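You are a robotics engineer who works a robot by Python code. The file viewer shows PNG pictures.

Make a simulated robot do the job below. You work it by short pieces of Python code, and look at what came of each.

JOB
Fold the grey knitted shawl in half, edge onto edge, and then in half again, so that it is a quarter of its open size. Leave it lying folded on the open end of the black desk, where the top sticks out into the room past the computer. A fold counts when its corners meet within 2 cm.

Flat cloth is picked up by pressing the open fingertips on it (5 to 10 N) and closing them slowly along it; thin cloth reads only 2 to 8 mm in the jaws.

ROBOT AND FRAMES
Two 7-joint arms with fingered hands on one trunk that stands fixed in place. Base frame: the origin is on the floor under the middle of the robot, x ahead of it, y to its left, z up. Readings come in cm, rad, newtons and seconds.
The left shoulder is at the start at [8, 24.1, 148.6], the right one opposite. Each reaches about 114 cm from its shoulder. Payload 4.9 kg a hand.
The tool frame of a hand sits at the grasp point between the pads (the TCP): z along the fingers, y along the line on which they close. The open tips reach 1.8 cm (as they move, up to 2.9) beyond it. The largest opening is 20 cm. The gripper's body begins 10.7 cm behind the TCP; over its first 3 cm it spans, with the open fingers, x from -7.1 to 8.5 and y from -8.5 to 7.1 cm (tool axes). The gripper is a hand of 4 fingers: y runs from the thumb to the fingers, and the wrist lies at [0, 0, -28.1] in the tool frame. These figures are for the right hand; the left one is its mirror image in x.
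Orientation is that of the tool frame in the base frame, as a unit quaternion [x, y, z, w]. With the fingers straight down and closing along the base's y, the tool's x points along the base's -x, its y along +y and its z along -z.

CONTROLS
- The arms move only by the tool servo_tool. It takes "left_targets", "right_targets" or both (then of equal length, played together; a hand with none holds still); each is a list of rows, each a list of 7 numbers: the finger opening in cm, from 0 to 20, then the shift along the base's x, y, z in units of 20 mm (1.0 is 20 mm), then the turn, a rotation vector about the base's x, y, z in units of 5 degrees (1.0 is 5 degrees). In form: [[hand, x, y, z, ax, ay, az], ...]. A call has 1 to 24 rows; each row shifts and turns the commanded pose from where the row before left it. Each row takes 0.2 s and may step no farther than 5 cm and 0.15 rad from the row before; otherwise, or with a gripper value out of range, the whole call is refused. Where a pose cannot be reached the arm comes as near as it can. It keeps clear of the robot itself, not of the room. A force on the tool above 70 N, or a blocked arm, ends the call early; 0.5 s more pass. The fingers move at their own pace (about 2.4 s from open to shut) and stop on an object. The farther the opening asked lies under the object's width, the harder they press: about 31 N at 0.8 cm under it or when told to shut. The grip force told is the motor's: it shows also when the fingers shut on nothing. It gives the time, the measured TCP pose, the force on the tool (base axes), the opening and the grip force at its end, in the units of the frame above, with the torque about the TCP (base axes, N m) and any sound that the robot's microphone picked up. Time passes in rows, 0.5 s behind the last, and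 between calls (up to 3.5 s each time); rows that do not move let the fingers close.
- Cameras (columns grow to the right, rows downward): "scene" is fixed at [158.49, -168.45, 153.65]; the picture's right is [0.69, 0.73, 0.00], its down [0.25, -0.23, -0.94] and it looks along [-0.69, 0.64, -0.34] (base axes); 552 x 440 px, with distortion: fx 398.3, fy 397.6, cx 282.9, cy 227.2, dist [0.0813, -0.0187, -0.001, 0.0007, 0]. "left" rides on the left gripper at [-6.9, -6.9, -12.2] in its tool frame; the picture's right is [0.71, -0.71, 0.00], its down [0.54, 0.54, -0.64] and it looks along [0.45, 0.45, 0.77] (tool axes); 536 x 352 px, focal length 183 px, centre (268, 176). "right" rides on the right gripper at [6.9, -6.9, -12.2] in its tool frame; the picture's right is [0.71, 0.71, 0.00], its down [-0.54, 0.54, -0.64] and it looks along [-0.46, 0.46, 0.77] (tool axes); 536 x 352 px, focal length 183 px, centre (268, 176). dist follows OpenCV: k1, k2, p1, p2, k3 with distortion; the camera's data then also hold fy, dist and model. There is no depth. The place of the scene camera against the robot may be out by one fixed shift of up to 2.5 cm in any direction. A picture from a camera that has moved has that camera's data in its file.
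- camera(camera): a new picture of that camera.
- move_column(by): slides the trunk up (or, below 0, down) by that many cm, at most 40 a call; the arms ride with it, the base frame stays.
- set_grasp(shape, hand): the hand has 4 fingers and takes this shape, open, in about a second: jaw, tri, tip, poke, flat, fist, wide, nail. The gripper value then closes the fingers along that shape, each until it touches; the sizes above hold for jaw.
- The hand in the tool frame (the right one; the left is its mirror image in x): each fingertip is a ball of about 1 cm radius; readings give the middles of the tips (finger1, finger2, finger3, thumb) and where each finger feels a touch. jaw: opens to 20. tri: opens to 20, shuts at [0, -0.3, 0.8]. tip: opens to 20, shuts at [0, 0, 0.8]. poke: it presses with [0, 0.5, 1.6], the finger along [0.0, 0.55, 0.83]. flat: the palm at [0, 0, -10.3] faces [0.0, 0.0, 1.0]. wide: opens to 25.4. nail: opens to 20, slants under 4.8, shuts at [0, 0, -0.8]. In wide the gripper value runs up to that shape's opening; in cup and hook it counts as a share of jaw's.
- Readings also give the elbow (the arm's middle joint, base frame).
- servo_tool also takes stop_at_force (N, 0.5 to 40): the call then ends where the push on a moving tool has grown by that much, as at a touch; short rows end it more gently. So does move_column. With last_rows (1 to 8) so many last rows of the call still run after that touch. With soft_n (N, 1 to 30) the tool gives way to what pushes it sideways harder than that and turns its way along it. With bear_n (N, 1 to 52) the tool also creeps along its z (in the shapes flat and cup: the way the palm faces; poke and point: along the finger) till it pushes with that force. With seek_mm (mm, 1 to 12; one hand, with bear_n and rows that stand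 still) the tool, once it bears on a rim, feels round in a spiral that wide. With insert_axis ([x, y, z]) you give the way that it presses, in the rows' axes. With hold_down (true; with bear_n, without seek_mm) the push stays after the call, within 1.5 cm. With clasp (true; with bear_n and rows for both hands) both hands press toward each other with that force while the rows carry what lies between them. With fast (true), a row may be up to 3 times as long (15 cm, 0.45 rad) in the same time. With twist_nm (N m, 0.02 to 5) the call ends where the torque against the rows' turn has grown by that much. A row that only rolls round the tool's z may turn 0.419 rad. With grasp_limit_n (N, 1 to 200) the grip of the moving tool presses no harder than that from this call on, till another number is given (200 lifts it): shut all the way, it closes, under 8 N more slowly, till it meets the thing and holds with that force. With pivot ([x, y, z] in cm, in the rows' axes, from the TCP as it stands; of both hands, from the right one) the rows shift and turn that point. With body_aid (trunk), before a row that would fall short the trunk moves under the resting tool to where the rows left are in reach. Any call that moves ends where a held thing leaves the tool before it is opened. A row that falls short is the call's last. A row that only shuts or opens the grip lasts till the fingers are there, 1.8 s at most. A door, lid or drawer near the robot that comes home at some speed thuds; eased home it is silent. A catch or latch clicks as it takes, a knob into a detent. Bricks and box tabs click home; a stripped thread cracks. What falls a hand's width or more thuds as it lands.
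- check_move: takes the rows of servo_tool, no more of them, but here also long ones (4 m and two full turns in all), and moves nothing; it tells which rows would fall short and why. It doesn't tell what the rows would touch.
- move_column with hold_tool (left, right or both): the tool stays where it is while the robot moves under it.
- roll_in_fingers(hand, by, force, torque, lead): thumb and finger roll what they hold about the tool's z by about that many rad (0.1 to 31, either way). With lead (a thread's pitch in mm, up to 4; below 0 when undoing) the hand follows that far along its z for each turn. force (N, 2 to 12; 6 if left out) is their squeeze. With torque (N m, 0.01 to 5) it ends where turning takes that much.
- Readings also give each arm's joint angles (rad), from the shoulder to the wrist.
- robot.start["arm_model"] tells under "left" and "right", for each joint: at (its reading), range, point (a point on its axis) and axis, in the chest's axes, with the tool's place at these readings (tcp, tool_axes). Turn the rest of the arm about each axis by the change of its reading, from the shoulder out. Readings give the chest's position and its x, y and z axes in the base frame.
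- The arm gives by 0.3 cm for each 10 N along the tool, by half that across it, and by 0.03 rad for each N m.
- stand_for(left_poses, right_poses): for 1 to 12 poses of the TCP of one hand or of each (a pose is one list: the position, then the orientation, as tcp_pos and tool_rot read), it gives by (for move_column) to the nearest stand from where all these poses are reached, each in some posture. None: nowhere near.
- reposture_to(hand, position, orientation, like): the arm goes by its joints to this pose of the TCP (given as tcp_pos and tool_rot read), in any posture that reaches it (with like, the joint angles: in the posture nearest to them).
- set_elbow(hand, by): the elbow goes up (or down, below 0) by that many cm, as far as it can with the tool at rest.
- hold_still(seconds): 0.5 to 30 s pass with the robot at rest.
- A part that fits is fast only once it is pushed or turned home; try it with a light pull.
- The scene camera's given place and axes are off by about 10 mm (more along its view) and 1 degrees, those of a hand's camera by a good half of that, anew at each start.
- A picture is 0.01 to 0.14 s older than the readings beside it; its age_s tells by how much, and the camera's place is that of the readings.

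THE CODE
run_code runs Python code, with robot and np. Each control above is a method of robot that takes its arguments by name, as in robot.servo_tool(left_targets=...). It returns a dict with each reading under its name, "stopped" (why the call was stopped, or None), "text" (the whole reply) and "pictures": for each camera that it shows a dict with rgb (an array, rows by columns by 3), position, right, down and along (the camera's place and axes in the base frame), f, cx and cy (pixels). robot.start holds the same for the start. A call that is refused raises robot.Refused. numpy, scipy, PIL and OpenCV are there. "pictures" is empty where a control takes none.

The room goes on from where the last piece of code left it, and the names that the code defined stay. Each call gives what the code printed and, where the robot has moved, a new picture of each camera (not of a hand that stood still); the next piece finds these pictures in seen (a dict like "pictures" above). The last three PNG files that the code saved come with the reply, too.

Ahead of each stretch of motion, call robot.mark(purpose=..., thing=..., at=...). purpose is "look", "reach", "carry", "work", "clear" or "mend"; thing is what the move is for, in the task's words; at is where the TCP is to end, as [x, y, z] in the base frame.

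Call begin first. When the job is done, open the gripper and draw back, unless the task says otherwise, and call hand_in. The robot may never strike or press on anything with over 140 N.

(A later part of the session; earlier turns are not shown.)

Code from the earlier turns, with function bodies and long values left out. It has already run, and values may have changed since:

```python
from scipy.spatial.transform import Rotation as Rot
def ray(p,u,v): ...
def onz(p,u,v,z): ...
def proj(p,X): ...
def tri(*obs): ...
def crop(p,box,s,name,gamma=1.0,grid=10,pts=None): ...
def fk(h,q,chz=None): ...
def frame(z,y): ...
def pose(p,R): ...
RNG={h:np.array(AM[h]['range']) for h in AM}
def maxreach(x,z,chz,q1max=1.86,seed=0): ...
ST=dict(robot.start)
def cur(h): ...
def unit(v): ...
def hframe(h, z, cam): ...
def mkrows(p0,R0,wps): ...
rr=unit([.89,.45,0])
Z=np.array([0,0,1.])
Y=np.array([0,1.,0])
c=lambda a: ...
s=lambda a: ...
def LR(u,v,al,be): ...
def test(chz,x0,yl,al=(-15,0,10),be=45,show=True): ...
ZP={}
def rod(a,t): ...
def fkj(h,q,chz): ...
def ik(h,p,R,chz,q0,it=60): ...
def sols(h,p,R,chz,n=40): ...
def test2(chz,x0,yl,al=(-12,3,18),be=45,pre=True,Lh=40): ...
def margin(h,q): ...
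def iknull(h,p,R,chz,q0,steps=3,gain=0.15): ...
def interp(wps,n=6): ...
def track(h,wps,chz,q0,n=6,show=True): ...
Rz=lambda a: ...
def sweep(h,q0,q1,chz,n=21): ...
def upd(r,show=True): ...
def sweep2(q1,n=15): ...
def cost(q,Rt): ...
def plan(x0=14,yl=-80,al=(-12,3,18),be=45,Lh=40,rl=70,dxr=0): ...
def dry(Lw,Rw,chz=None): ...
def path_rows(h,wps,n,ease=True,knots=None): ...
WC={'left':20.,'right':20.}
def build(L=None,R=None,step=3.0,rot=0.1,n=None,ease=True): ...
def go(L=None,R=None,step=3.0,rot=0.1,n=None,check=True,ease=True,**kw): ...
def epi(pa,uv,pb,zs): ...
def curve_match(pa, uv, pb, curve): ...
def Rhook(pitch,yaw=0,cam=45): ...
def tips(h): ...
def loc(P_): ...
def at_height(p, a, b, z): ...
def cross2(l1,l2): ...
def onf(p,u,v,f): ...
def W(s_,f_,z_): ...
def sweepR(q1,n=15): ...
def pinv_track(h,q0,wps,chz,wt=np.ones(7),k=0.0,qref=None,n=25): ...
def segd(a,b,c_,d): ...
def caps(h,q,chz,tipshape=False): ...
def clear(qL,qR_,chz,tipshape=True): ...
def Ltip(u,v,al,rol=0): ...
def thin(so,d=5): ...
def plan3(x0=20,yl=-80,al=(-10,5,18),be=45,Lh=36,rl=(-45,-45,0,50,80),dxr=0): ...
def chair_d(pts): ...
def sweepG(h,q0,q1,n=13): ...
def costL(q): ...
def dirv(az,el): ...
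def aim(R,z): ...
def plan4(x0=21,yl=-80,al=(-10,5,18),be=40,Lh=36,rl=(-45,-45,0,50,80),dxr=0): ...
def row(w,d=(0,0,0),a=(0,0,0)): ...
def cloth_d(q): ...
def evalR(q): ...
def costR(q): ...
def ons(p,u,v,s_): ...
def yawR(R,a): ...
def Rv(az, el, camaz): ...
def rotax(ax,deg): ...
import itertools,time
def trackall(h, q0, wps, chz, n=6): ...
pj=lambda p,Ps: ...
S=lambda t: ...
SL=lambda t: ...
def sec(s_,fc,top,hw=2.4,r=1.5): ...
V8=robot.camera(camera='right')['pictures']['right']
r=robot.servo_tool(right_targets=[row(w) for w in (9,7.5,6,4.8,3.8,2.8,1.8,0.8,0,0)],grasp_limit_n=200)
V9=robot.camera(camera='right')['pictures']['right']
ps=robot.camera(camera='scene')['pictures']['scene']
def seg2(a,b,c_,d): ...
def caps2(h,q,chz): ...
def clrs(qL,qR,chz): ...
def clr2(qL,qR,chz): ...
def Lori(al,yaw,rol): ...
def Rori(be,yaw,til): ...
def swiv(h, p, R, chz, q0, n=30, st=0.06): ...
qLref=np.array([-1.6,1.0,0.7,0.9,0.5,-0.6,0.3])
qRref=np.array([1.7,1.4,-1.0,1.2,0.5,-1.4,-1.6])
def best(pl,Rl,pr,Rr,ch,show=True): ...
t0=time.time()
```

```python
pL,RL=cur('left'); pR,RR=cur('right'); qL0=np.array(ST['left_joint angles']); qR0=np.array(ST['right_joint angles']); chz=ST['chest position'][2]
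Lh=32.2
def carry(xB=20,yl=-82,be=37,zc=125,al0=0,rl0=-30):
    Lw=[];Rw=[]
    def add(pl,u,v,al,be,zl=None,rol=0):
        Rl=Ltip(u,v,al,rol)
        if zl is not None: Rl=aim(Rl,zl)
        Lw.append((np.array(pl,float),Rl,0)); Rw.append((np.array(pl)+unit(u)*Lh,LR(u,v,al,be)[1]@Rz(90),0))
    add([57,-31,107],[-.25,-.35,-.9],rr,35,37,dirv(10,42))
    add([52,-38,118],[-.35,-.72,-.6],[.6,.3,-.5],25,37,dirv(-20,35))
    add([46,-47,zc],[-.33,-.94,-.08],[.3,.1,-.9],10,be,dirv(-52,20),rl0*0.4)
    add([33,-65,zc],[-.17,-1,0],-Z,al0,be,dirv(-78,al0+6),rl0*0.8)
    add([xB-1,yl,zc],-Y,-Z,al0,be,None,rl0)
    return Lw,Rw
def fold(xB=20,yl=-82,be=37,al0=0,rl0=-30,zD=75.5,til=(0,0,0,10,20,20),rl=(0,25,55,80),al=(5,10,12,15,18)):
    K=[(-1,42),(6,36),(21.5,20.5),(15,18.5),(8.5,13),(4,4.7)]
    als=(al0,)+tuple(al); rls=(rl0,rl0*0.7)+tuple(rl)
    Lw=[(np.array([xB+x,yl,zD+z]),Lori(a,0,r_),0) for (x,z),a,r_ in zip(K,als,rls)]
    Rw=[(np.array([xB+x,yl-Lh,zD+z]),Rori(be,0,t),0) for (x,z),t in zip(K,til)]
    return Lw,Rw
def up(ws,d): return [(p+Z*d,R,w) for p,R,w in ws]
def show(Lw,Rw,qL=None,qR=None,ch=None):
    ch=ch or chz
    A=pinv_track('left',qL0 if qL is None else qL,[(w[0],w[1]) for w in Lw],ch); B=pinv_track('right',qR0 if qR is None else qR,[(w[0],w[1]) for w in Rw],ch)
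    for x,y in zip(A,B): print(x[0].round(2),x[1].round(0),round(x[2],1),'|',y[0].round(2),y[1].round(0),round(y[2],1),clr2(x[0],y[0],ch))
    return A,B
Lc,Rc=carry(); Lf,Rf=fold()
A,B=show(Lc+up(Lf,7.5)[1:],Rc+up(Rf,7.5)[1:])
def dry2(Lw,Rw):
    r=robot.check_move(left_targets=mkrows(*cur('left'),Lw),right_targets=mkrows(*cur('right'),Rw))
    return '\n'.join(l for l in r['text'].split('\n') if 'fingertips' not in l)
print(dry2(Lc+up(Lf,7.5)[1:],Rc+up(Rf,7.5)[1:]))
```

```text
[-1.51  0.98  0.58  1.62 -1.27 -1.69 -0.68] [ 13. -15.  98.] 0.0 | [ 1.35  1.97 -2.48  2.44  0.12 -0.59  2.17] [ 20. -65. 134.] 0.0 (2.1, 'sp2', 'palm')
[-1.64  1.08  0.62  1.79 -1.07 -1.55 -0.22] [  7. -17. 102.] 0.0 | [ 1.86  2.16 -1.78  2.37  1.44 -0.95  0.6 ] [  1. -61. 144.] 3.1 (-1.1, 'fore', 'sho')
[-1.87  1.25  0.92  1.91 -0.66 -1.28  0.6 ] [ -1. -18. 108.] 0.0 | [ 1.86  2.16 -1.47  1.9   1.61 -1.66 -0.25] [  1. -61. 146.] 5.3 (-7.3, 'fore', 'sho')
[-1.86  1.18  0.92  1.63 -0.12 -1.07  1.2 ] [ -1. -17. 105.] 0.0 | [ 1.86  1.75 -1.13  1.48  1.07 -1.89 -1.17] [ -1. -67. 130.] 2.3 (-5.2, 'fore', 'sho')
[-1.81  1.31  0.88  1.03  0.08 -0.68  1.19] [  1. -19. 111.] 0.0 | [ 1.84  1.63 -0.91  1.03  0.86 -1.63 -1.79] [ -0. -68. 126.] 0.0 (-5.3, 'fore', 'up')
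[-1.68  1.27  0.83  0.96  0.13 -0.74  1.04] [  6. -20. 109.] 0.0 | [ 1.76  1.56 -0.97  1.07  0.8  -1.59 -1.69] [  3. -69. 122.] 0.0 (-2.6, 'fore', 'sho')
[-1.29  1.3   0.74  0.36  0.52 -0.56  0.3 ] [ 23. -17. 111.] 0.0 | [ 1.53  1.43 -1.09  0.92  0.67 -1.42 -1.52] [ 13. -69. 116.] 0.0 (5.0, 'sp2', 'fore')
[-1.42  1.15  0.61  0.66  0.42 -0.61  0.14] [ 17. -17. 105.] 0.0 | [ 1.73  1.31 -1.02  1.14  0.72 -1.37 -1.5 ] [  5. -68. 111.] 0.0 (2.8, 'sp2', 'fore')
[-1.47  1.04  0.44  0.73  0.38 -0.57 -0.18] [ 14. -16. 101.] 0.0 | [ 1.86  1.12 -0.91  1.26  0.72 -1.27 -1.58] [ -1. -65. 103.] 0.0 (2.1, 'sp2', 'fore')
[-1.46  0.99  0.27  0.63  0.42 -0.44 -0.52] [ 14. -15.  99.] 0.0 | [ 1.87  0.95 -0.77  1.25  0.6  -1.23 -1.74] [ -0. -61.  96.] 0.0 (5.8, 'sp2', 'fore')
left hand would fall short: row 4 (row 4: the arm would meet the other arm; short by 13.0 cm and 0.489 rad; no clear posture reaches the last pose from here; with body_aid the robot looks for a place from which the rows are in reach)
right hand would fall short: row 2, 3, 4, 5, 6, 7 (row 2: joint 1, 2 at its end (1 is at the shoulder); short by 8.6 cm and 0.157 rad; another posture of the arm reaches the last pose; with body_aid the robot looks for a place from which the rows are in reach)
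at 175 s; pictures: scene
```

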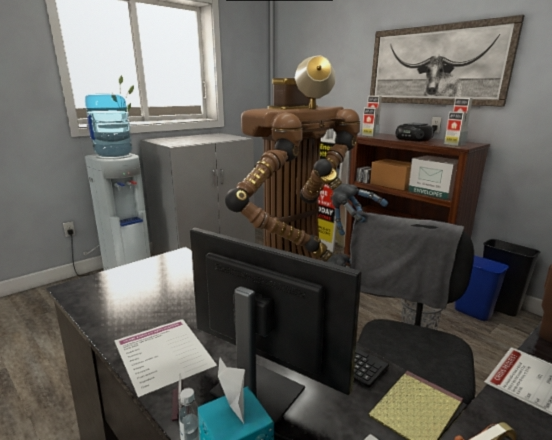

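```python
def brod(a,th):
    K=np.array([[0,-a[2],a[1]],[a[2],0,-a[0]],[-a[1],a[0],0]])
    return np.eye(3)+np.sin(th)[:,None,None]*K+(1-np.cos(th))[:,None,None]*(K@K)
def bfk(h,q):
    P0,A0,T0,R0_=ZP[h]; N=len(q); R=np.tile(np.eye(3),(N,1,1)); t=np.zeros((N,3)); pts=np.zeros((N,7,3)); ax=np.zeros((N,7,3))
    for i in range(7):
        pts[:,i]=R@P0[i]+t; ax[:,i]=R@A0[i]; Ri=brod(A0[i],q[:,i]); t=t+np.einsum('nij,nj->ni',R,P0[i]-Ri@P0[i]); R=R@Ri
    p=R@T0+t
    J=np.concatenate([np.cross(ax,p[:,None]-pts),ax*20],2).transpose(0,2,1)
    return p,R@R0_,pts,J
def bseg(a,b,c_,d):
    u=b-a;v=d-c_;w=a-c_;dt=lambda x,y:(x*y).sum(-1)
    A=dt(u,u)+1e-9;B=dt(u,v);C=dt(v,v)+1e-9;D=dt(u,w);E=dt(v,w);den=A*C-B*B+1e-9
    s_=np.clip((B*E-C*D)/den,0,1); t=np.clip((B*s_+E)/C,0,1); s_=np.clip((B*t-D)/A,0,1)
    return np.linalg.norm(w+s_[...,None]*u-t[...,None]*v,axis=-1)
def bcaps(h,p,R,pts):
    z=R[:,:,2]; sg=1 if h=='right' else -1; T=lambda v:p+R@np.array(v,float); N=len(p)
    C=[(pts[:,1],pts[:,3],5.5),(pts[:,3],pts[:,5],4.7),(pts[:,5],p-16*z,5),(p-14*z,p-12*z,8),(p-8*z,p-2*z,4),(p-16*z,T([sg*6.9,-6.9,-12.2]),2)]
    if h=='left': C+=[(T([5,0,-12]),T([12.5,0,0]),1.5),(T([-5,0,-12]),T([-12.5,0,0]),1.5)]
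    else: C+=[(np.tile([7.5,-24,0.],(N,1)),np.tile([7.5,-24,14.],(N,1)),7),(np.tile([2,-20,16.],(N,1)),np.tile([2,20,16.],(N,1)),8),(np.tile([-22,0,-80.],(N,1)),np.tile([-22,0,10.],(N,1)),16)]
    return np.stack([c_[0] for c_ in C],1),np.stack([c_[1] for c_ in C],1),np.array([c_[2] for c_ in C])
def bsim(q0,Ps,Rs,ns=6):
    # Ps[h]: N,K,3 relative to the chest height; Rs[h]: N,K,3,3 ; first entry is the start
    N,K=Ps['left'].shape[:2]; q={h:np.tile(q0[h],(N,1)) for h in q0}; out=[]
    for k in range(K-1):
        rv={h:Rot.from_matrix(Rs[h][:,k+1]@Rs[h][:,k].transpose(0,2,1)).as_rotvec() for h in q}
        for j in range(1,ns+1):
            st={}
            for h in q:
                pt=Ps[h][:,k]+(Ps[h][:,k+1]-Ps[h][:,k])*j/ns; Rt=Rot.from_rotvec(rv[h]*j/ns).as_matrix()@Rs[h][:,k]
                for it in range(3):
                    p,R,pts,J=bfk(h,q[h]); E=Rt@R.transpose(0,2,1)
                    e=np.concatenate([pt-p,10*np.stack([E[:,2,1]-E[:,1,2],E[:,0,2]-E[:,2,0],E[:,1,0]-E[:,0,1]],1)],1)
                    if it<2: q[h]=q[h]+np.einsum('nji,nj->ni',J,np.linalg.solve(J@J.transpose(0,2,1)+np.eye(6)*1.0,e[...,None])[...,0])
                st[h]=(q[h].copy(),p,R,pts,np.linalg.norm(e,axis=1))
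            a=bcaps('left',*st['left'][1:4]); b=bcaps('right',*st['right'][1:4])
            D=bseg(a[0][:,:,None],a[1][:,:,None],b[0][:,None],b[1][:,None])-a[2][:,None]-b[2][None]
            D[:,0,7]=20
            st['D']=D.reshape(N,-1); out.append(st)
    return out
LN=['up','fore','wr','palm','fing','cam','sp1','sp2']; RN=['up','fore','wr','palm','fing','cam','sho','beam','col']
q0={'left':qL0,'right':qR0}
xB=19.5; yl=-83; zD=75.5
nomP=np.array([[56,-31,112],[50,-38,120],[43,-48,123],[32,-65,122]],float)
nomU=np.array([unit(u) for u in ([-.25,-.35,-.9],[-.35,-.72,-.6],[-.33,-.94,-.08],[-.17,-1,0])])
nomV=[rr+[0,0,-.2],[.6,.3,-.5],[.3,.1,-.9],-Z]
nomL=[aim(Ltip(u,v,al,rol),zl) for u,v,al,rol,zl in zip(nomU,nomV,(35,25,15,10),(15,30,50,65),(dirv(10,42),dirv(-20,35),dirv(-52,22),dirv(-74,12)))]
nomR=[LR(u,v,0,37)[1]@Rz(90) for u,v in zip(nomU,nomV)]
KF=[(-1,42),(11,31),(11,31),(21.5,20.5),(15,18.5),(8.5,13),(4,4.7)]
fL0=np.array([(5,10,70),(8,12,70),(8,12,70),(10,16,70),(12,15,75),(15,14,85),(18,14,90)],float)
fR0=np.array([(37,0,0),(37,0,0),(37,0,0),(37,0,0),(37,0,5),(37,0,10),(37,0,15)],float)
def decode(X):
    N=len(X); dc=X[:,0]; c2=X[:,1]; C=X[:,2:50].reshape(N,4,12); F=X[:,50:].reshape(N,6,6)[:,[0,1,1,2,3,4,5]]
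    ch=np.stack([chz+0*dc]+[chz+dc]*6+[c2]*5,1)
    PL=np.concatenate([np.tile(pL,(N,1,1)),nomP+C[:,:,:3],np.tile([[xB+x,yl,zD+z] for x,z in KF],(N,1,1))],1)
    U=nomU+C[:,:,3:6]/57; U/=np.linalg.norm(U,axis=2,keepdims=True)
    PR=np.concatenate([np.tile(pR,(N,1,1)),PL[:,1:5]+U*Lh,PL[:,5:]-Y*Lh],1)
    rm=lambda v:Rot.from_rotvec(np.radians(v).reshape(-1,3)).as_matrix().reshape(v.shape[:-1]+(3,3))
    RLs=np.concatenate([np.tile(RL,(N,1,1,1)),rm(C[:,:,6:9])@np.array(nomL),rm(F[:,:,:3])@np.array([Lori(*a) for a in fL0])],1)
    RRs=np.concatenate([np.tile(RR,(N,1,1,1)),rm(C[:,:,9:12])@np.array(nomR),rm(F[:,:,3:])@np.array([Rori(*a) for a in fR0])],1)
    return ch,PL,PR,RLs,RRs,C,F
def resid(X,full=False):
    ch,PL,PR,RLs,RRs,C,F=decode(X); N=len(X)
    out=bsim(q0,{'left':PL-ch[...,None]*Z,'right':PR-ch[...,None]*Z},{'left':RLs,'right':RRs})
    hg=lambda v:np.maximum(v,0); r=[]
    for i,st in enumerate(out):
        for h in ('left','right'):
            lo,hi=RNG[h].T; q=st[h][0]; m=np.full(7,0.1); m[3]=0.1; lo=lo.copy(); lo[3]=0.33
            r+=[hg(q-hi+m)*40,hg(lo+m-q)*40,hg(st[h][4][:,None]-0.3)]
        r.append(hg(CL-st['D'])*1.2)
    r+=[C[:,:,:3].reshape(N,-1)/7,C[:,:,3:6].reshape(N,-1)/12,C[:,:,6:].reshape(N,-1)/22,F.reshape(N,-1)/10,F[:,-1]/6,X[:,:1]/12,(X[:,1:2]-112)/12]
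    r+=[np.diff(F,axis=1).reshape(N,-1)/8,np.diff(C,axis=1).reshape(N,-1)/20]
    r.append(hg(120-PR[:,1:5,2])*np.clip((-62-PR[:,1:5,1])/10,0,1))
    r=np.concatenate(r,1)
    return (r,out) if full else r
def opt(x,its=25):
    lam=0.01
    for it in range(its):
        n=len(x); Rr=resid(np.vstack([x,x+np.eye(n)*0.05])); r0=Rr[0]; Jm=((Rr[1:]-r0)/0.05).T; H=Jm.T@Jm; g=Jm.T@r0
        cand=np.array([x-a*np.linalg.solve(H+np.eye(n)*l,g) for l in (1e-4,1e-3,1e-2,.1,1) for a in (1,.5,.2)])
        cs=(resid(cand)**2).sum(1); k=cs.argmin()
        if cs[k]>(r0**2).sum()-1e-2: break
        x=cand[k]
    return x,cs.min(),it
def rep(x):
    r,out=resid(x[None],True); ch,PL,PR,RLs,RRs,C,F=decode(x[None]); print('dc %.1f c2 %.1f cost %.1f'%(x[0],x[1],(r**2).sum()))
    ae=lambda R:(round(np.degrees(np.arctan2(R[1,2],R[0,2]))),round(np.degrees(np.arcsin(-R[2,2]))))
    for k in range(1,PL.shape[1]):
        seg=out[(k-1)*6:k*6]; D=np.array([s_['D'][0] for s_ in seg]).min(0); j=D.argmin(); st=seg[-1]
        print(k,PL[0,k].round(0),ae(RLs[0,k]),PR[0,k].round(0),ae(RRs[0,k]),'clr %.1f'%D[j],LN[j//9],RN[j%9],st['left'][0][0].round(2),st['right'][0][0].round(2))
    print(C[0,:,6:].round(0)); print(F[0].round(0))
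CL=4.0; t0=time.time(); x=np.zeros(86); x[0]=14; x[1]=112
x1,cst,it=opt(x,15); print(it,time.time()-t0); rep(x1)
```

```text
2 2.0790512561798096
dc 25.4 c2 117.9 cost 2921.4
1 [ 61. -29. 119.] (12, 41) [ 53. -41.  90.] (16, 40) clr 5.9 sp2 palm [-1.49  0.8   0.63  1.57 -1.17 -1.56 -0.74] [ 1.66  1.38 -2.47  2.11 -0.36 -0.42  2.2 ]
2 [ 51. -38. 121.] (-15, 34) [ 42. -61. 102.] (26, 55) clr 7.4 up col [-1.7   0.67  0.66  1.8  -0.96 -1.39 -0.38] [ 1.77  1.92 -2.44  2.03 -0.41  0.21  2.12]
3 [ 55. -80. 119.] (-42, 19) [  56. -112.  119.] (-55, 63) clr 5.6 up sho [-1.24  1.37  0.36  0.01 -1.42 -0.57  1.29] [ 1.16  1.64 -2.53  0.23 -0.58  0.98  1.76]
4 [ 31. -88. 119.] (-55, 2) [  29. -120.  120.] (-75, 59) clr -4.8 up sho [-1.42  1.2   0.01  0.15 -2.01 -0.53  2.3 ] [ 1.54  1.84 -2.56  0.7  -0.7   0.72  1.34]
5 [ 18. -83. 118.] (-98, 12) [  18. -115.  118.] (-69, 66) clr 4.1 up sho [-1.42  0.99  0.08  0.65 -2.32  0.44  2.63] [ 1.75  1.9  -2.5   0.93 -0.68  0.72  1.15]
6 [ 30. -83. 106.] (-71, 10) [  30. -115.  106.] (-61, 64) clr 7.9 up sho [-1.32  1.05 -0.28  0.32 -1.87 -0.18  2.42] [ 1.58  1.69 -2.51  0.75 -0.68  0.64  1.21]
7 [ 30. -83. 106.] (-71, 10) [  30. -115.  106.] (-61, 64) clr 3.4 fore sho [-1.54  1.12  0.36  0.81 -0.39 -0.5   0.33] [ 1.6   2.02 -2.42  0.75 -0.61  0.97  1.2 ]
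8 [ 41. -83.  96.] (-70, 7) [  41. -115.   96.] (-69, 66) clr 4.4 fore sho [-1.36  1.21  0.42  0.34 -0.4  -0.08  0.32] [ 1.36  1.8  -2.51  0.48 -0.68  1.    1.25]
9 [ 34. -83.  94.] (-72, 10) [  34. -115.   94.] (-64, 62) clr 5.7 up sho [-1.44  1.09  0.32  0.57 -0.32 -0.24  0.28] [ 1.55  1.91 -2.5   0.84 -0.69  0.73  1.3 ]
10 [ 28. -83.  88.] (-77, 9) [  28. -115.   88.] (-63, 57) clr 8.1 up sho [-1.46  1.01  0.2   0.55 -0.28 -0.13  0.2 ] [ 1.69  1.91 -2.52  1.05 -0.71  0.47  1.32]
11 [ 24. -83.  80.] (-76, 8) [  24. -115.   80.] (-60, 54) clr 6.3 up sho [-1.62  1.1   0.99  0.33 -0.75  0.15 -0.13] [ 1.77  1.79 -2.51  1.06 -0.73  0.32  1.27]
[[  0.  -1.   2.  15. -15.  -8.]
 [ -0.  -1.   4.  28. -12.   6.]
 [ -1.  -3.  10.  13. -14.   4.]
 [ -8.  -6.  18.   7. -11.   8.]]
[[  7.   3. -18.  14.  -8.   3.]
 [  3.  -3.   6.  14. -12.   4.]
 [  3.  -3.   6.  14. -12.   4.]
 [ -2.  -3.   4.  14.  -7.   5.]
 [ -1.  -1.   3.  11.  -6.   5.]
 [ -6.  -1.  -1.   7.  -5.   5.]
 [-10.  -2.   1.   5.  -3.   4.]]
at 175 s; pictures: none, as the robot has not moved
```

```python
def mkproblem(xB=19.5,yl=-83):
    Lw=[(pL+Z*0,RL)]+list(zip(nomP,nomL)); Rw=[(pR,RR)]+[(p+u*Lh,R) for p,u,R in zip(nomP,nomU,nomR)]
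    fl=[(np.array([xB+x,yl,zD+z]),Lori(*a)) for (x,z),a in zip(KF,fL0)]; fr=[(p-Y*Lh,Rori(*a)) for (p,_),a in zip(fl,fR0)]
    a=interp(Lw+fl[:1],3)+interp(fl[:4],2)[1:]+fl[4:]; b=interp(Rw+fr[:1],3)+interp(fr[:4],2)[1:]+fr[4:]
    return {'left':(np.array([w[0] for w in a]),np.array([w[1] for w in a])),'right':(np.array([w[0] for w in b]),np.array([w[1] for w in b]))}
NOM=mkproblem(); K=len(NOM['left'][0]); k0=15; print(K)   # k0: first fold pose, 17..19 column change
wc=np.clip((np.arange(K)-17)/2,0,1)
OPT=dict(CL=4.0,wn=60,c1=None,c2=None,wo=22,wf=10)
def res2(X,full=False):
    N=len(X); c1=X[:,0]*20+120; c2=X[:,1]*20+120; ch=c1[:,None]*(1-wc)+c2[:,None]*wc
    Q=X[:,2:].reshape(N,2,K-1,7); r=[]; S={}; hg=lambda v:np.maximum(v,0); fl=lambda v:v.reshape(N,-1); dev={}
    for i,h in enumerate(('left','right')):
        q=np.concatenate([np.tile(q0[h],(N,1,1)),Q[:,i]],1); p,R,pts,J=bfk(h,q.reshape(-1,7)); S[h]=(q,p.reshape(N,K,3)+ch[...,None]*Z,R.reshape(N,K,3,3),bcaps(h,p,R,pts))
        lo,hi=RNG[h].T; lo=lo.copy(); lo[3]=0.3; r+=[fl(hg(q[:,1:]-hi+0.08))*60,fl(hg(lo+0.08-q[:,1:]))*60]
        dq=np.diff(q,axis=1); r.append(fl(dq)*2.0); r.append(fl(np.diff(dq[:,:k0],axis=1))*4)
        Jm=bfk(h,((q[:,1:]+q[:,:-1])/2).reshape(-1,7))[3]; d=dq.reshape(-1,7)
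        pr_=np.einsum('nji,nj->ni',Jm,np.linalg.solve(Jm@Jm.transpose(0,2,1)+np.eye(6)*0.05,np.einsum('nij,nj->ni',Jm,d)[...,None])[...,0])
        r.append(fl(d-pr_)*OPT['wn'])
        dv=np.degrees(Rot.from_matrix((S[h][2]@NOM[h][1].transpose(0,2,1)).reshape(-1,3,3)).as_rotvec()).reshape(N,K,3); dev[h]=dv
        r+=[fl(dv[:,1:k0])/OPT['wo']/1.7,fl(dv[:,k0:])/OPT['wf'],dv[:,-1]/8,fl(np.diff(dv,axis=1))/8,(dv[:,19]-dv[:,17]),(dv[:,18]-dv[:,17])]
        r.append(fl(S[h][1][:,k0:]-NOM[h][0][k0:])*3)
    PL,PR=S['left'][1],S['right'][1]; U=PR-PL; n=np.linalg.norm(U,axis=2); Un=NOM['right'][0]-NOM['left'][0]; Un=Un/np.linalg.norm(Un,axis=1,keepdims=True)
    r+=[(n[:,1:k0]-Lh)*3,fl(PL[:,1:k0]-NOM['left'][0][1:k0])/12,fl((U/n[...,None]-Un)[:,1:k0])*57/20,fl(np.diff(PL[:,:k0+1],2,axis=1))/1.5,fl(np.diff(PR[:,:k0+1],2,axis=1))/2.5]
    r.append(hg(120-PR[:,1:k0,2])*np.clip((-62-PR[:,1:k0,1])/10,0,1))
    a,b=S['left'][3],S['right'][3]
    D=bseg(a[0][:,:,None],a[1][:,:,None],b[0][:,None],b[1][:,None])-a[2][:,None]-b[2][None]; D[:,0,7]=20; D=D.reshape(N,K,-1)
    r.append(fl(hg(OPT['CL']-D[:,1:]))*1.2)
    r.append(((c1-chz)/15 if OPT['c1'] is None else (c1-OPT['c1'])*3)[:,None]); r.append(((c2-c1)/15 if OPT['c2'] is None else (c2-OPT['c2'])*3)[:,None])
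    r=np.concatenate(r,1)
    return (r,S,D,dev,ch) if full else r
def opt2(x,its=30):
    for it in range(its):
        n=len(x); Rr=res2(np.vstack([x,x+np.eye(n)*1e-4])); r0=Rr[0]; Jm=((Rr[1:]-r0)/1e-4).T; H=Jm.T@Jm; g=Jm.T@r0
        cand=np.array([x-a*d for d in [np.linalg.solve(H+np.eye(n)*l,g) for l in (0.3,3,30,300,3000)] for a in (1,.5,.2)])
        cs=(res2(cand)**2).sum(1); k=cs.argmin()
        if cs[k]>(r0**2).sum()-1e-2: break
        x=cand[k]
    return x
def rep2(x,ks=None):
    r,S,D,dev,ch=res2(x[None],True); print('c1 %.1f c2 %.1f cost %.1f'%(ch[0,0],ch[0,-1],(r**2).sum()))
    ae=lambda R:(round(np.degrees(np.arctan2(R[1,2],R[0,2]))),round(np.degrees(np.arcsin(-R[2,2]))))
    for k in ks or (3,6,9,12,15,17,19,21,22,23,24):
        j=D[0,k].argmin()
        print(k,S['left'][1][0,k].round(0),ae(S['left'][2][0,k]),dev['left'][0,k].round(0),S['right'][1][0,k].round(0),ae(S['right'][2][0,k]),dev['right'][0,k].round(0),'clr %.1f'%D[0,k,j],LN[j//9],RN[j%9],S['left'][0][0,k].round(1),S['right'][0][0,k].round(1))
def init(qLe,qRe,c1,c2):
    ch=c1*(1-wc)+c2*wc; Q=[]
    for h,qe in (('left',qLe),('right',qRe)):
        qs=[]; q=np.array(qe,float)
        for k in range(k0,K): q=ik(h,NOM[h][0][k],NOM[h][1][k],ch[k],q)[0]; qs.append(q)
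        Q.append([q0[h]+(qs[0]-q0[h])*k/k0 for k in range(1,k0)]+qs)
    return np.r_[(c1-120)/20,(c2-120)/20,np.ravel(Q)]
t0=time.time(); SOL={}
for nm,qRe in (('A',[1.8,1.4,-0.9,1.2,0.6,-1.6,-1.8]),('B',[1.6,2.0,-2.4,1.0,-1.0,0.8,1.7])):
    x=init([-1.45,1.0,0.1,0.9,0.3,-0.5,0],qRe,130,113); OPT['wn']=10; x=opt2(x,15); OPT['wn']=60; x=opt2(x,25); SOL[nm]=x; print(nm,time.time()-t0); rep2(x)
```

```text
25
A 31.57738494873047
c1 132.4 c2 116.8 cost 72.5
3 [ 62. -26. 116.] (9, 40) [-4. -3.  3.] [ 53. -37.  87.] (-27, 46) [-13. -10. -23.] clr 5.0 sp2 palm [-1.4  0.9  0.6  1.7 -1.2 -1.6 -0.9] [ 1.4  1.3 -2.3  2.4  0.1 -1.5  1.9]
6 [ 60. -31. 123.] (-16, 31) [-4. -3.  6.] [ 47. -56. 106.] (-64, 61) [ -6.  -2. -23.] clr 4.5 palm wr [-1.5  0.9  0.7  1.9 -0.9 -1.4 -0.7] [ 1.6  1.9 -1.8  2.4  1.1 -1.4  1.3]
9 [ 50. -46. 125.] (-43, 17) [-1. -6.  7.] [ 41. -77. 122.] (-103, 59) [  4.  -2. -17.] clr 5.1 fore sho [-1.7  0.8  0.8  1.9 -0.6 -1.2 -0.2] [ 1.8  2.1 -1.6  2.   1.5 -1.5  0.1]
12 [ 35. -65. 122.] (-68, 9) [-1. -5.  5.] [ 32. -97. 123.] (-121, 56) [  5.   5. -13.] clr 4.8 up col [-1.8  0.9  0.7  1.6 -0.2 -0.8 -0.1] [ 1.8  2.  -1.8  1.5  1.5 -1.5 -0.8]
15 [ 19. -83. 118.] (-80, 3) [-1. -1. -0.] [  19. -115.  118.] (-116, 59) [  8.   9. -10.] clr 5.2 up col [-1.8  1.   0.6  0.9 -0.1 -0.3 -0.1] [ 1.8  1.8 -1.9  0.9  1.4 -1.3 -1.5]
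17 [ 30. -83. 107.] (-78, 7) [-1. -1. -0.] [  30. -115.  107.] (-94, 55) [ 2.  2. -1.] clr 9.7 up sho [-1.5  1.   0.4  0.6  0.3 -0.2 -0.2] [ 1.7  1.7 -1.9  1.   1.3 -1.  -1.3]
19 [ 31. -83. 106.] (-78, 7) [-1. -1. -0.] [  31. -115.  106.] (-94, 55) [ 2.  2. -1.] clr 3.7 fore sho [-1.6  1.1  0.5  0.8 -0.  -0.5 -0.1] [ 1.7  1.9 -1.8  1.   1.4 -1.2 -1.4]
21 [ 41. -83.  96.] (-73, 11) [1. 0. 1.] [  41. -115.   96.] (-91, 54) [ 1.  1. -0.] clr 5.1 up sho [-1.4  1.2  0.5  0.4 -0.  -0.2 -0.1] [ 1.5  1.7 -1.9  0.8  1.3 -1.1 -1.4]
22 [ 35. -83.  94.] (-75, 12) [ 0. -0.  0.] [  35. -115.   94.] (-88, 56) [ 3.  3. -1.] clr 6.3 up sho [-1.5  1.1  0.5  0.6 -0.1 -0.3 -0.1] [ 1.7  1.7 -1.8  1.   1.4 -1.  -1.3]
23 [ 28. -83.  88.] (-77, 15) [-0.  0. -1.] [  28. -115.   88.] (-87, 59) [ 7.  6. -3.] clr 7.9 up sho [-1.5  1.1  0.5  0.6 -0.2 -0.3 -0.1] [ 1.8  1.7 -1.8  1.   1.4 -1.  -1.4]
24 [ 23. -83.  80.] (-79, 18) [ 0.  1. -3.] [  24. -115.   80.] (-89, 64) [11. 10. -5.] clr 7.0 up sho [-1.5  1.1  0.5  0.4 -0.3 -0.2 -0.1] [ 1.8  1.6 -1.9  0.9  1.4 -1.  -1.4]
B 48.41164255142212
c1 137.3 c2 116.5 cost 65.6
3 [ 59. -29. 121.] (11, 40) [-2. -3.  3.] [ 52. -45.  94.] (38, 38) [ 21. -12.  12.] clr 9.8 fore sho [-1.5  0.9  0.6  1.6 -1.2 -1.6 -0.8] [ 1.7  1.6 -2.3  2.1 -0.3  0.2  2.2]
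6 [ 56. -35. 127.] (-14, 31) [-2. -4.  6.] [ 48. -63. 113.] (50, 51) [37. -8. 21.] clr 6.2 fore sho [-1.6  0.9  0.6  1.8 -1.  -1.5 -0.6] [ 1.8  2.  -2.1  1.8 -0.3  0.9  2.1]
9 [ 48. -52. 126.] (-44, 21) [ 2. -4.  7.] [ 43. -83. 122.] (37, 68) [ 45. -12.  23.] clr 4.8 fore sho [-1.7  0.8  0.7  1.8 -0.6 -1.1 -0.1] [ 1.8  2.1 -2.   1.4 -0.6  1.2  1.7]
12 [ 34. -69. 122.] (-65, 11) [ 1. -3.  8.] [  31. -101.  121.] (-58, 79) [27. -8. 12.] clr 4.8 up col [-1.8  0.9  0.7  1.4 -0.3 -0.7  0.1] [ 1.8  2.1 -2.2  1.2 -0.9  1.1  1.5]
15 [ 19. -83. 118.] (-78, 4) [-1. -1.  2.] [  19. -115.  118.] (-93, 60) [ 7.  1. -0.] clr 5.5 up col [-1.7  1.   0.6  0.9 -0.2 -0.2  0.1] [ 1.8  2.  -2.4  1.1 -1.2  0.8  1.5]
17 [ 30. -83. 107.] (-76, 8) [ 1. -1.  2.] [  30. -115.  107.] (-89, 56) [ 3. -0.  1.] clr 8.7 up sho [-1.4  1.1  0.3  0.4  0.  -0.   0. ] [ 1.6  1.9 -2.5  1.  -1.3  0.6  1.8]
19 [ 31. -83. 106.] (-76, 8) [ 0. -1.  2.] [  31. -115.  106.] (-89, 56) [ 3. -0.  1.] clr 3.9 fore sho [-1.5  1.1  0.4  0.8 -0.1 -0.5  0.1] [ 1.6  2.1 -2.3  1.  -1.1  0.9  1.6]
21 [ 41. -83.  96.] (-72, 11) [ 1. -0.  2.] [  41. -115.   96.] (-88, 53) [ 0. -1.  1.] clr 5.6 up sho [-1.4  1.2  0.4  0.4 -0.1 -0.2  0.1] [ 1.4  1.9 -2.4  0.9 -1.3  0.8  1.8]
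22 [ 35. -83.  94.] (-74, 12) [ 0. -0.  1.] [  35. -115.   94.] (-83, 53) [ 0. -0.  0.] clr 7.1 up sho [-1.4  1.1  0.4  0.6 -0.1 -0.3  0.1] [ 1.6  2.  -2.4  1.1 -1.3  0.6  1.8]
23 [ 28. -83.  88.] (-76, 15) [0. 0. 0.] [  28. -115.   88.] (-77, 53) [1. 0. 0.] clr 8.5 up sho [-1.5  1.   0.3  0.6 -0.2 -0.3  0. ] [ 1.7  1.9 -2.4  1.2 -1.3  0.5  1.9]
24 [ 23. -83.  80.] (-79, 18) [ 0.  1. -2.] [  24. -115.   80.] (-71, 51) [1. 0. 0.] clr 7.2 up sho [-1.5  1.1  0.4  0.4 -0.4 -0.2  0.1] [ 1.8  1.8 -2.5  1.2 -1.3  0.3  1.9]
at 175 s; pictures: none, as the robot has not moved
```

```python
r_,S,D,dev,ch=res2(SOL['A'][None],True); ch=ch[0]
PATH={h:[(S[h][1][0,k],S[h][2][0,k],0) for k in range(K)] for h in S}
ks=[k for k in range(1,K) if k!=18]
Lw=[(PATH['left'][k][0]+Z*(chz-ch[k]),PATH['left'][k][1],0) for k in ks]; Rw=[(PATH['right'][k][0]+Z*(chz-ch[k]),PATH['right'][k][1],0) for k in ks]
print(dry2(Lw,Rw))
for k in range(0,K):
    p,R,_=PATH['left'][k]; pr_=PATH['right'][k][0]; u=unit(pr_-p)
    print(k,loc(p).round(0),loc(pr_).round(0),'finger',(R[:,0]*11.5).round(0),'along edge %.1f'%(R[:,0]@u*11.5),'spacing %.1f'%np.linalg.norm(pr_-p))
```

```text
every row is in reach
0 [ -9.   1. 109.] [-9.  1. 76.] finger [8. 4. 8.] along edge -7.7 spacing 32.6
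1 [ -8.   1. 111.] [-12.   2.  79.] finger [7. 4. 8.] along edge -9.1 spacing 32.2
2 [ -7.   1. 113.] [-16.   4.  82.] finger [7. 4. 8.] along edge -10.1 spacing 32.2
3 [ -7.   1. 116.] [-20.   7.  87.] finger [7. 4. 9.] along edge -10.9 spacing 32.2
4 [ -7.   2. 118.] [-24.  11.  93.] finger [6. 5. 8.] along edge -11.2 spacing 32.2
5 [ -8.   3. 121.] [-29.  16.  99.] finger [6. 6. 7.] along edge -11.3 spacing 32.2
6 [-11.   4. 123.] [-34.  21. 106.] finger [6. 7. 6.] along edge -11.3 spacing 32.2
7 [-15.   7. 124.] [-39.  26. 113.] finger [6. 8. 4.] along edge -11.2 spacing 32.2
8 [-21.  10. 125.] [-44.  31. 119.] finger [7. 9. 2.] along edge -10.9 spacing 32.2
9 [-27.  13. 125.] [-48.  37. 122.] finger [8. 8. 0.] along edge -10.1 spacing 32.2
10 [-34.  17. 124.] [-54.  42. 123.] finger [ 9.  7. -1.] along edge -8.9 spacing 32.2
11 [-41.  21. 123.] [-60.  47. 123.] finger [10.  6. -2.] along edge -7.4 spacing 32.2
12 [-48.  24. 122.] [-66.  51. 123.] finger [10.  5. -3.] along edge -5.8 spacing 32.2
13 [-56.  27. 121.] [-72.  55. 122.] finger [10.  4. -3.] along edge -4.4 spacing 32.2
14 [-64.  30. 119.] [-79.  58. 120.] finger [11.  3. -3.] along edge -3.3 spacing 32.2
15 [-71.  32. 118.] [-86.  61. 118.] finger [11.  2. -4.] along edge -2.1 spacing 32.2
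16 [-66.  35. 112.] [-81.  64. 112.] finger [11.  2. -4.] along edge -2.4 spacing 32.2
17 [-61.  38. 107.] [-75.  66. 107.] finger [11.  3. -4.] along edge -2.7 spacing 32.2
18 [-61.  38. 106.] [-75.  66. 106.] finger [11.  3. -4.] along edge -2.7 spacing 32.2
19 [-61.  38. 106.] [-75.  66. 106.] finger [11.  3. -4.] along edge -2.6 spacing 32.2
20 [-56.  40. 101.] [-71.  69. 101.] finger [10.  3. -4.] along edge -3.3 spacing 32.2
21 [-51.  42.  96.] [-66.  71.  96.] finger [10.  4. -4.] along edge -3.9 spacing 32.2
22 [-57.  39.  94.] [-72.  68.  94.] finger [11.  4. -3.] along edge -3.5 spacing 32.2
23 [-63.  37.  88.] [-77.  65.  88.] finger [11.  3. -1.] along edge -2.9 spacing 32.2
24 [-67.  34.  80.] [-81.  63.  80.] finger [11.  2. -0.] along edge -2.2 spacing 32.4
at 175 s; pictures: scene
```

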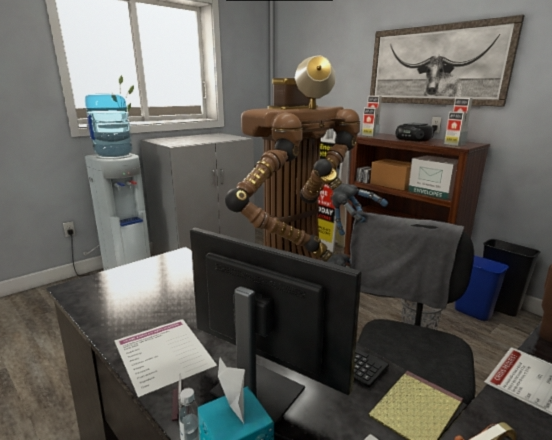

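```python
xr=dict(zip(range(1,10),(14,27,32,32,32,30,24,16,8)))
for k,a in xr.items(): p,R,w=PATH['left'][k]; PATH['left'][k]=(p,R@Rz(a),0)
for k,dz in ((13,0.5),(14,1.5),(15,2.5)):
    for h in PATH: p,R,w=PATH[h][k]; PATH[h][k]=(p+Z*dz,R,0)
for k in range(0,12):
    p,R,_=PATH['left'][k]; u=unit(PATH['right'][k][0]-p); v=unit(rr*1.0-Z*(0.3+0.07*k)) if k<10 else -Z; n=unit(np.cross(u,v)); v=np.cross(n,u)
    print(k,[(np.array([f_@u,f_@v,f_@n])*11.5).round(1) for f_ in (-R[:,0],R[:,0])], 'pinch axis . normal %.2f'%abs(R[:,1]@n))
Lw=[(PATH['left'][k][0]+Z*(chz-ch[k]),PATH['left'][k][1],0) for k in ks]; Rw=[(PATH['right'][k][0]+Z*(chz-ch[k]),PATH['right'][k][1],0) for k in ks]
print(dry2(Lw,Rw), ch[0]-chz)
```

```text
0 [array([ 7.7, -8.5,  0.2]), array([-7.7,  8.5, -0.2])] pinch axis . normal 1.00
1 [array([ 8.9, -6.7, -3. ]), array([-8.9,  6.7,  3. ])] pinch axis . normal 0.96
2 [array([ 9. , -4.1, -5.8]), array([-9. ,  4.1,  5.8])] pinch axis . normal 0.85
3 [array([ 8.9, -1.6, -7.1]), array([-8.9,  1.6,  7.1])] pinch axis . normal 0.76
4 [array([ 9.1,  0. , -7.1]), array([-9.1, -0. ,  7.1])] pinch axis . normal 0.74
5 [array([ 9. ,  1.4, -7.1]), array([-9. , -1.4,  7.1])] pinch axis . normal 0.69
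6 [array([ 8.9,  2.6, -6.8]), array([-8.9, -2.6,  6.8])] pinch axis . normal 0.65
7 [array([ 9.5,  2. , -6.2]), array([-9.5, -2. ,  6.2])] pinch axis . normal 0.66
8 [array([10. ,  0.1, -5.6]), array([-10. ,  -0.1,   5.6])] pinch axis . normal 0.69
9 [array([ 9.9, -3. , -5. ]), array([-9.9,  3. ,  5. ])] pinch axis . normal 0.74
10 [array([ 8.9, -1.5, -7.1]), array([-8.9,  1.5,  7.1])] pinch axis . normal 0.26
11 [array([ 7.4, -2.2, -8.5]), array([-7.4,  2.2,  8.5])] pinch axis . normal 0.27
every row is in reach 12.28502987616406
at 175 s; pictures: scene
```

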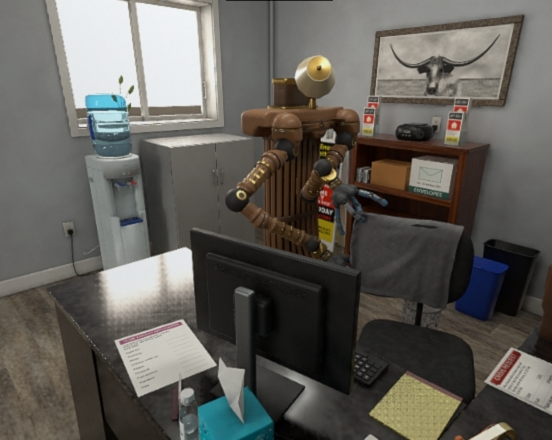

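```python
robot.mark(purpose='carry',thing='grey knitted shawl',at=[float(v) for v in PATH['right'][15][0]])
r=robot.move_column(by=12.3); upd(r)
r=go(L=PATH['left'][1:9],R=PATH['right'][1:9],step=3.0,rot=0.11)
ps=robot.camera(camera='scene')['pictures']['scene']; crop(ps,(200,60,500,340),3,'/tmp/c.png',0.7,20)
```

```text
t 176.7 stopped None chest [0.32, -0.59, 132.53]
  left [60.16, -27.41, 108.47] F [1.3, 0.5, -3.1] w 1.98 g 30.8 q [-1.454, 0.93, 0.667, 1.484, -1.29, -1.73, -0.754] elb [14.89, -13.53, 108.43]
  right [60.01, -26.92, 75.63] F [-0.3, 0.0, 1.3] w 2.67 g 30.3 q [1.388, 1.246, -2.405, 2.037, -0.318, -0.468, 2.211] elb [18.06, -64.59, 115.71]
t 182.1 stopped None chest [0.1, -0.64, 132.46]
  left [53.57, -39.83, 124.6] F [-1.4, -1.8, -1.3] w 1.92 g 31.0 q [-1.616, 0.808, 0.637, 1.974, -0.665, -1.326, -0.585] elb [9.0, -10.67, 103.89]
  right [42.9, -69.7, 119.08] F [0.0, 0.4, -0.8] w 2.57 g 31.4 q [1.782, 1.916, -1.499, 2.143, 1.433, -1.644, 0.473] elb [3.31, -65.98, 148.05]
   left joints allow a turn about the tool's z of : [4.538, -1.047]
   right joints allow a turn about the tool's z of : [2.618, -3.491]
at 182 s; pictures: scene, right, left, c.png
```

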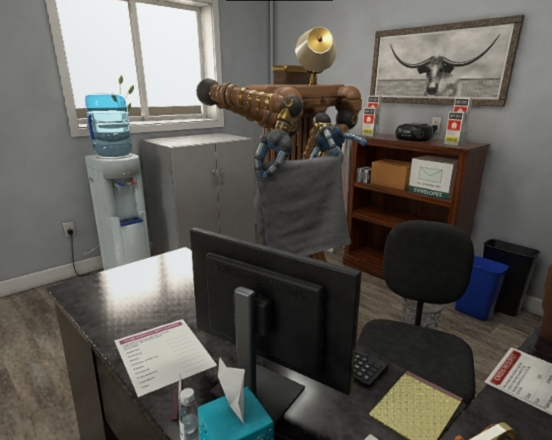

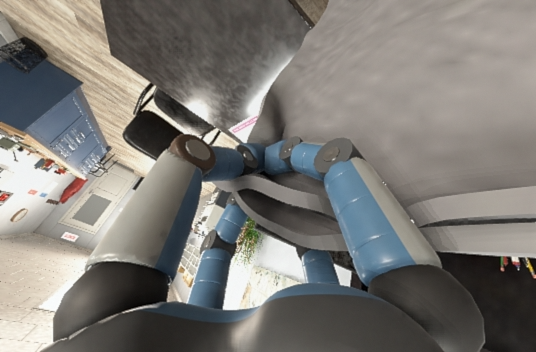

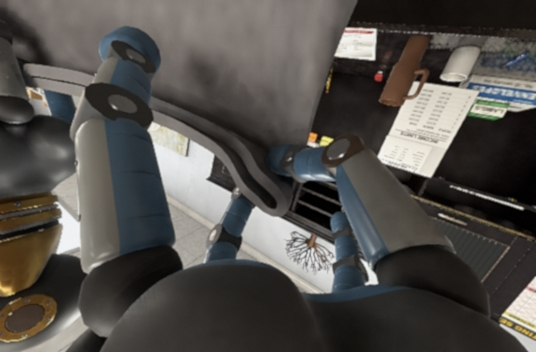

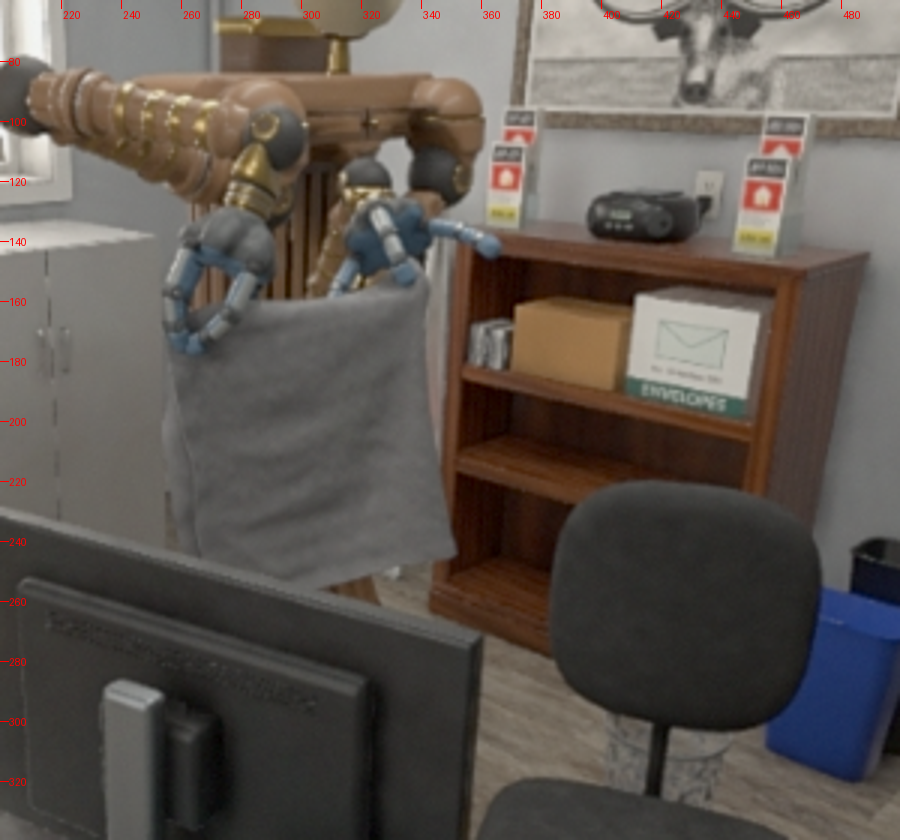

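```python
cz=ST['chest position'][2]; ks=[k for k in range(9,K) if k!=18]
Lw=[(PATH['left'][k][0]+Z*(cz-ch[k]),PATH['left'][k][1],0) for k in ks]; Rw=[(PATH['right'][k][0]+Z*(cz-ch[k]),PATH['right'][k][1],0) for k in ks]
t=dry2(Lw,Rw); print(t)
if 'every row is in reach' in t:
    r=go(L=PATH['left'][9:16],R=PATH['right'][9:16],step=2.8,rot=0.11)
    ps=robot.camera(camera='scene')['pictures']['scene']; crop(ps,(60,100,300,340),4,'/tmp/c.png',0.7,20)
```

```text
every row is in reach
t 191.3 stopped None chest [0.07, -0.75, 132.44]
  left [18.31, -82.92, 120.07] F [0.2, -1.3, 0.2] w 1.88 g 30.6 q [-1.677, 0.99, 0.382, 0.993, -0.201, -0.408, 0.201] elb [5.07, -15.42, 111.36]
  right [18.63, -115.03, 120.08] F [0.5, 0.9, 0.5] w 2.5 g 31.5 q [1.827, 1.813, -1.707, 0.977, 1.34, -1.377, -1.491] elb [0.51, -67.17, 142.73]
   left joints allow a turn about the tool's z of : [5.585, -0.524]
   right joints allow a turn about the tool's z of : [4.538, -1.396]
at 192 s; pictures: scene, right, left, c.png
```

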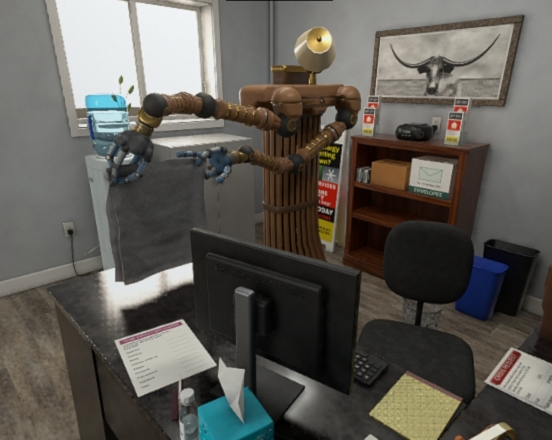

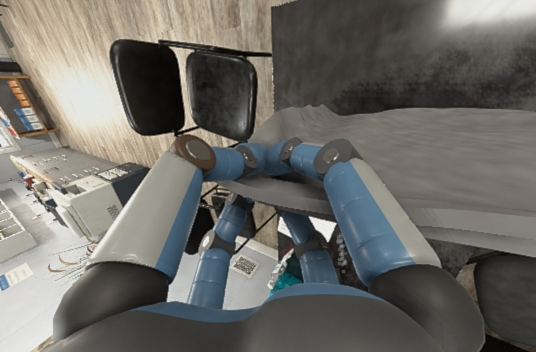

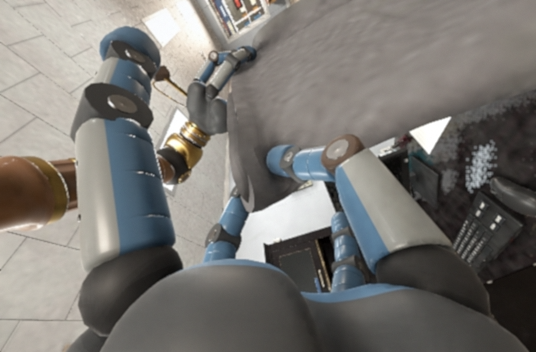

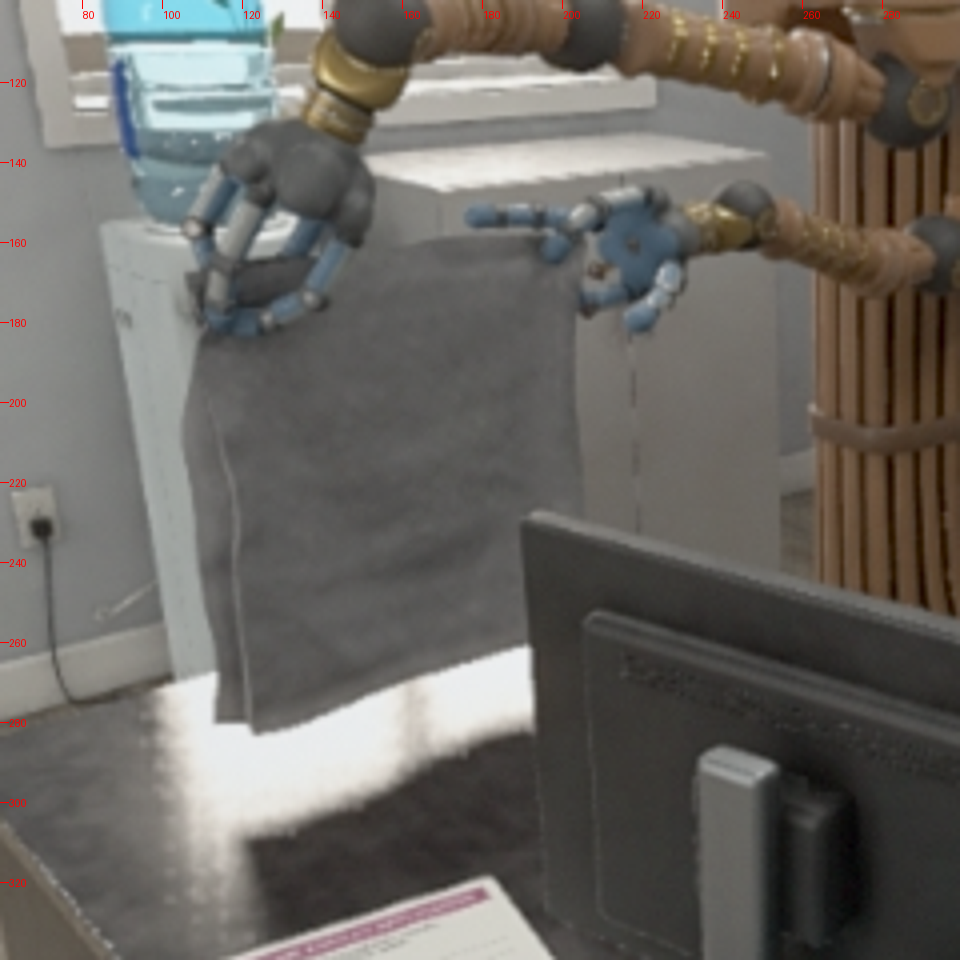

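```python
G={c_:robot.camera(camera=c_)['pictures'][c_] for c_ in ('scene','right','left')}; ps=G['scene']
crop(ps,(90,230,200,330),9,'/tmp/c.png',0.8,10); crop(G['right'],(220,70,400,200),6,'/tmp/a.png',0.6,10); crop(ps,(95,140,235,220),7,'/tmp/b.png',0.7,10,pj(ps,list(tips('left'))+list(tips('right')))-[1,1.8])
def onx(p,u,v,x): o,d=ray(p,u,v); return o+(x-o[0])/d[0]*d
def ony(p,u,v,y): o,d=ray(p,u,v); return o+(y-o[1])/d[1]*d
for nm,uv in (('B1',(122.5,282.7)),('B2',(113.2,280)),('refl',(120.5,310))):
    print(nm,[ony(ps,uv[0]+1,uv[1]+1.8,y).round(1) for y in (-116,-117.5,-119,-120.5)])
print('mid',[onx(ps,161,272.3,x).round(1) for x in (17,19,21)],[onx(ps,191,262.8,x).round(1) for x in (17,19,21)])
```

```text
B1 [array([   9.2, -116. ,   77. ]), array([  13.5, -117.5,   79.2]), array([  17.7, -119. ,   81.4]), array([  22. , -120.5,   83.6])]
B2 [array([  -0.9, -116. ,   74.4]), array([   3.7, -117.5,   76.7]), array([   8.2, -119. ,   79. ]), array([  12.8, -120.5,   81.2])]
refl [array([   2.4, -116. ,   61.4]), array([   6.8, -117.5,   64. ]), array([  11.3, -119. ,   66.7]), array([  15.8, -120.5,   69.3])]
mid [array([  17. , -103.6,   81. ]), array([  19. , -104.5,   82. ]), array([  21. , -105.4,   83. ])] [array([ 17. , -89.8,  80.8]), array([ 19. , -90.9,  81.8]), array([ 21. , -92. ,  82.9])]
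at 196 s; pictures: c.png, a.png, b.png
```

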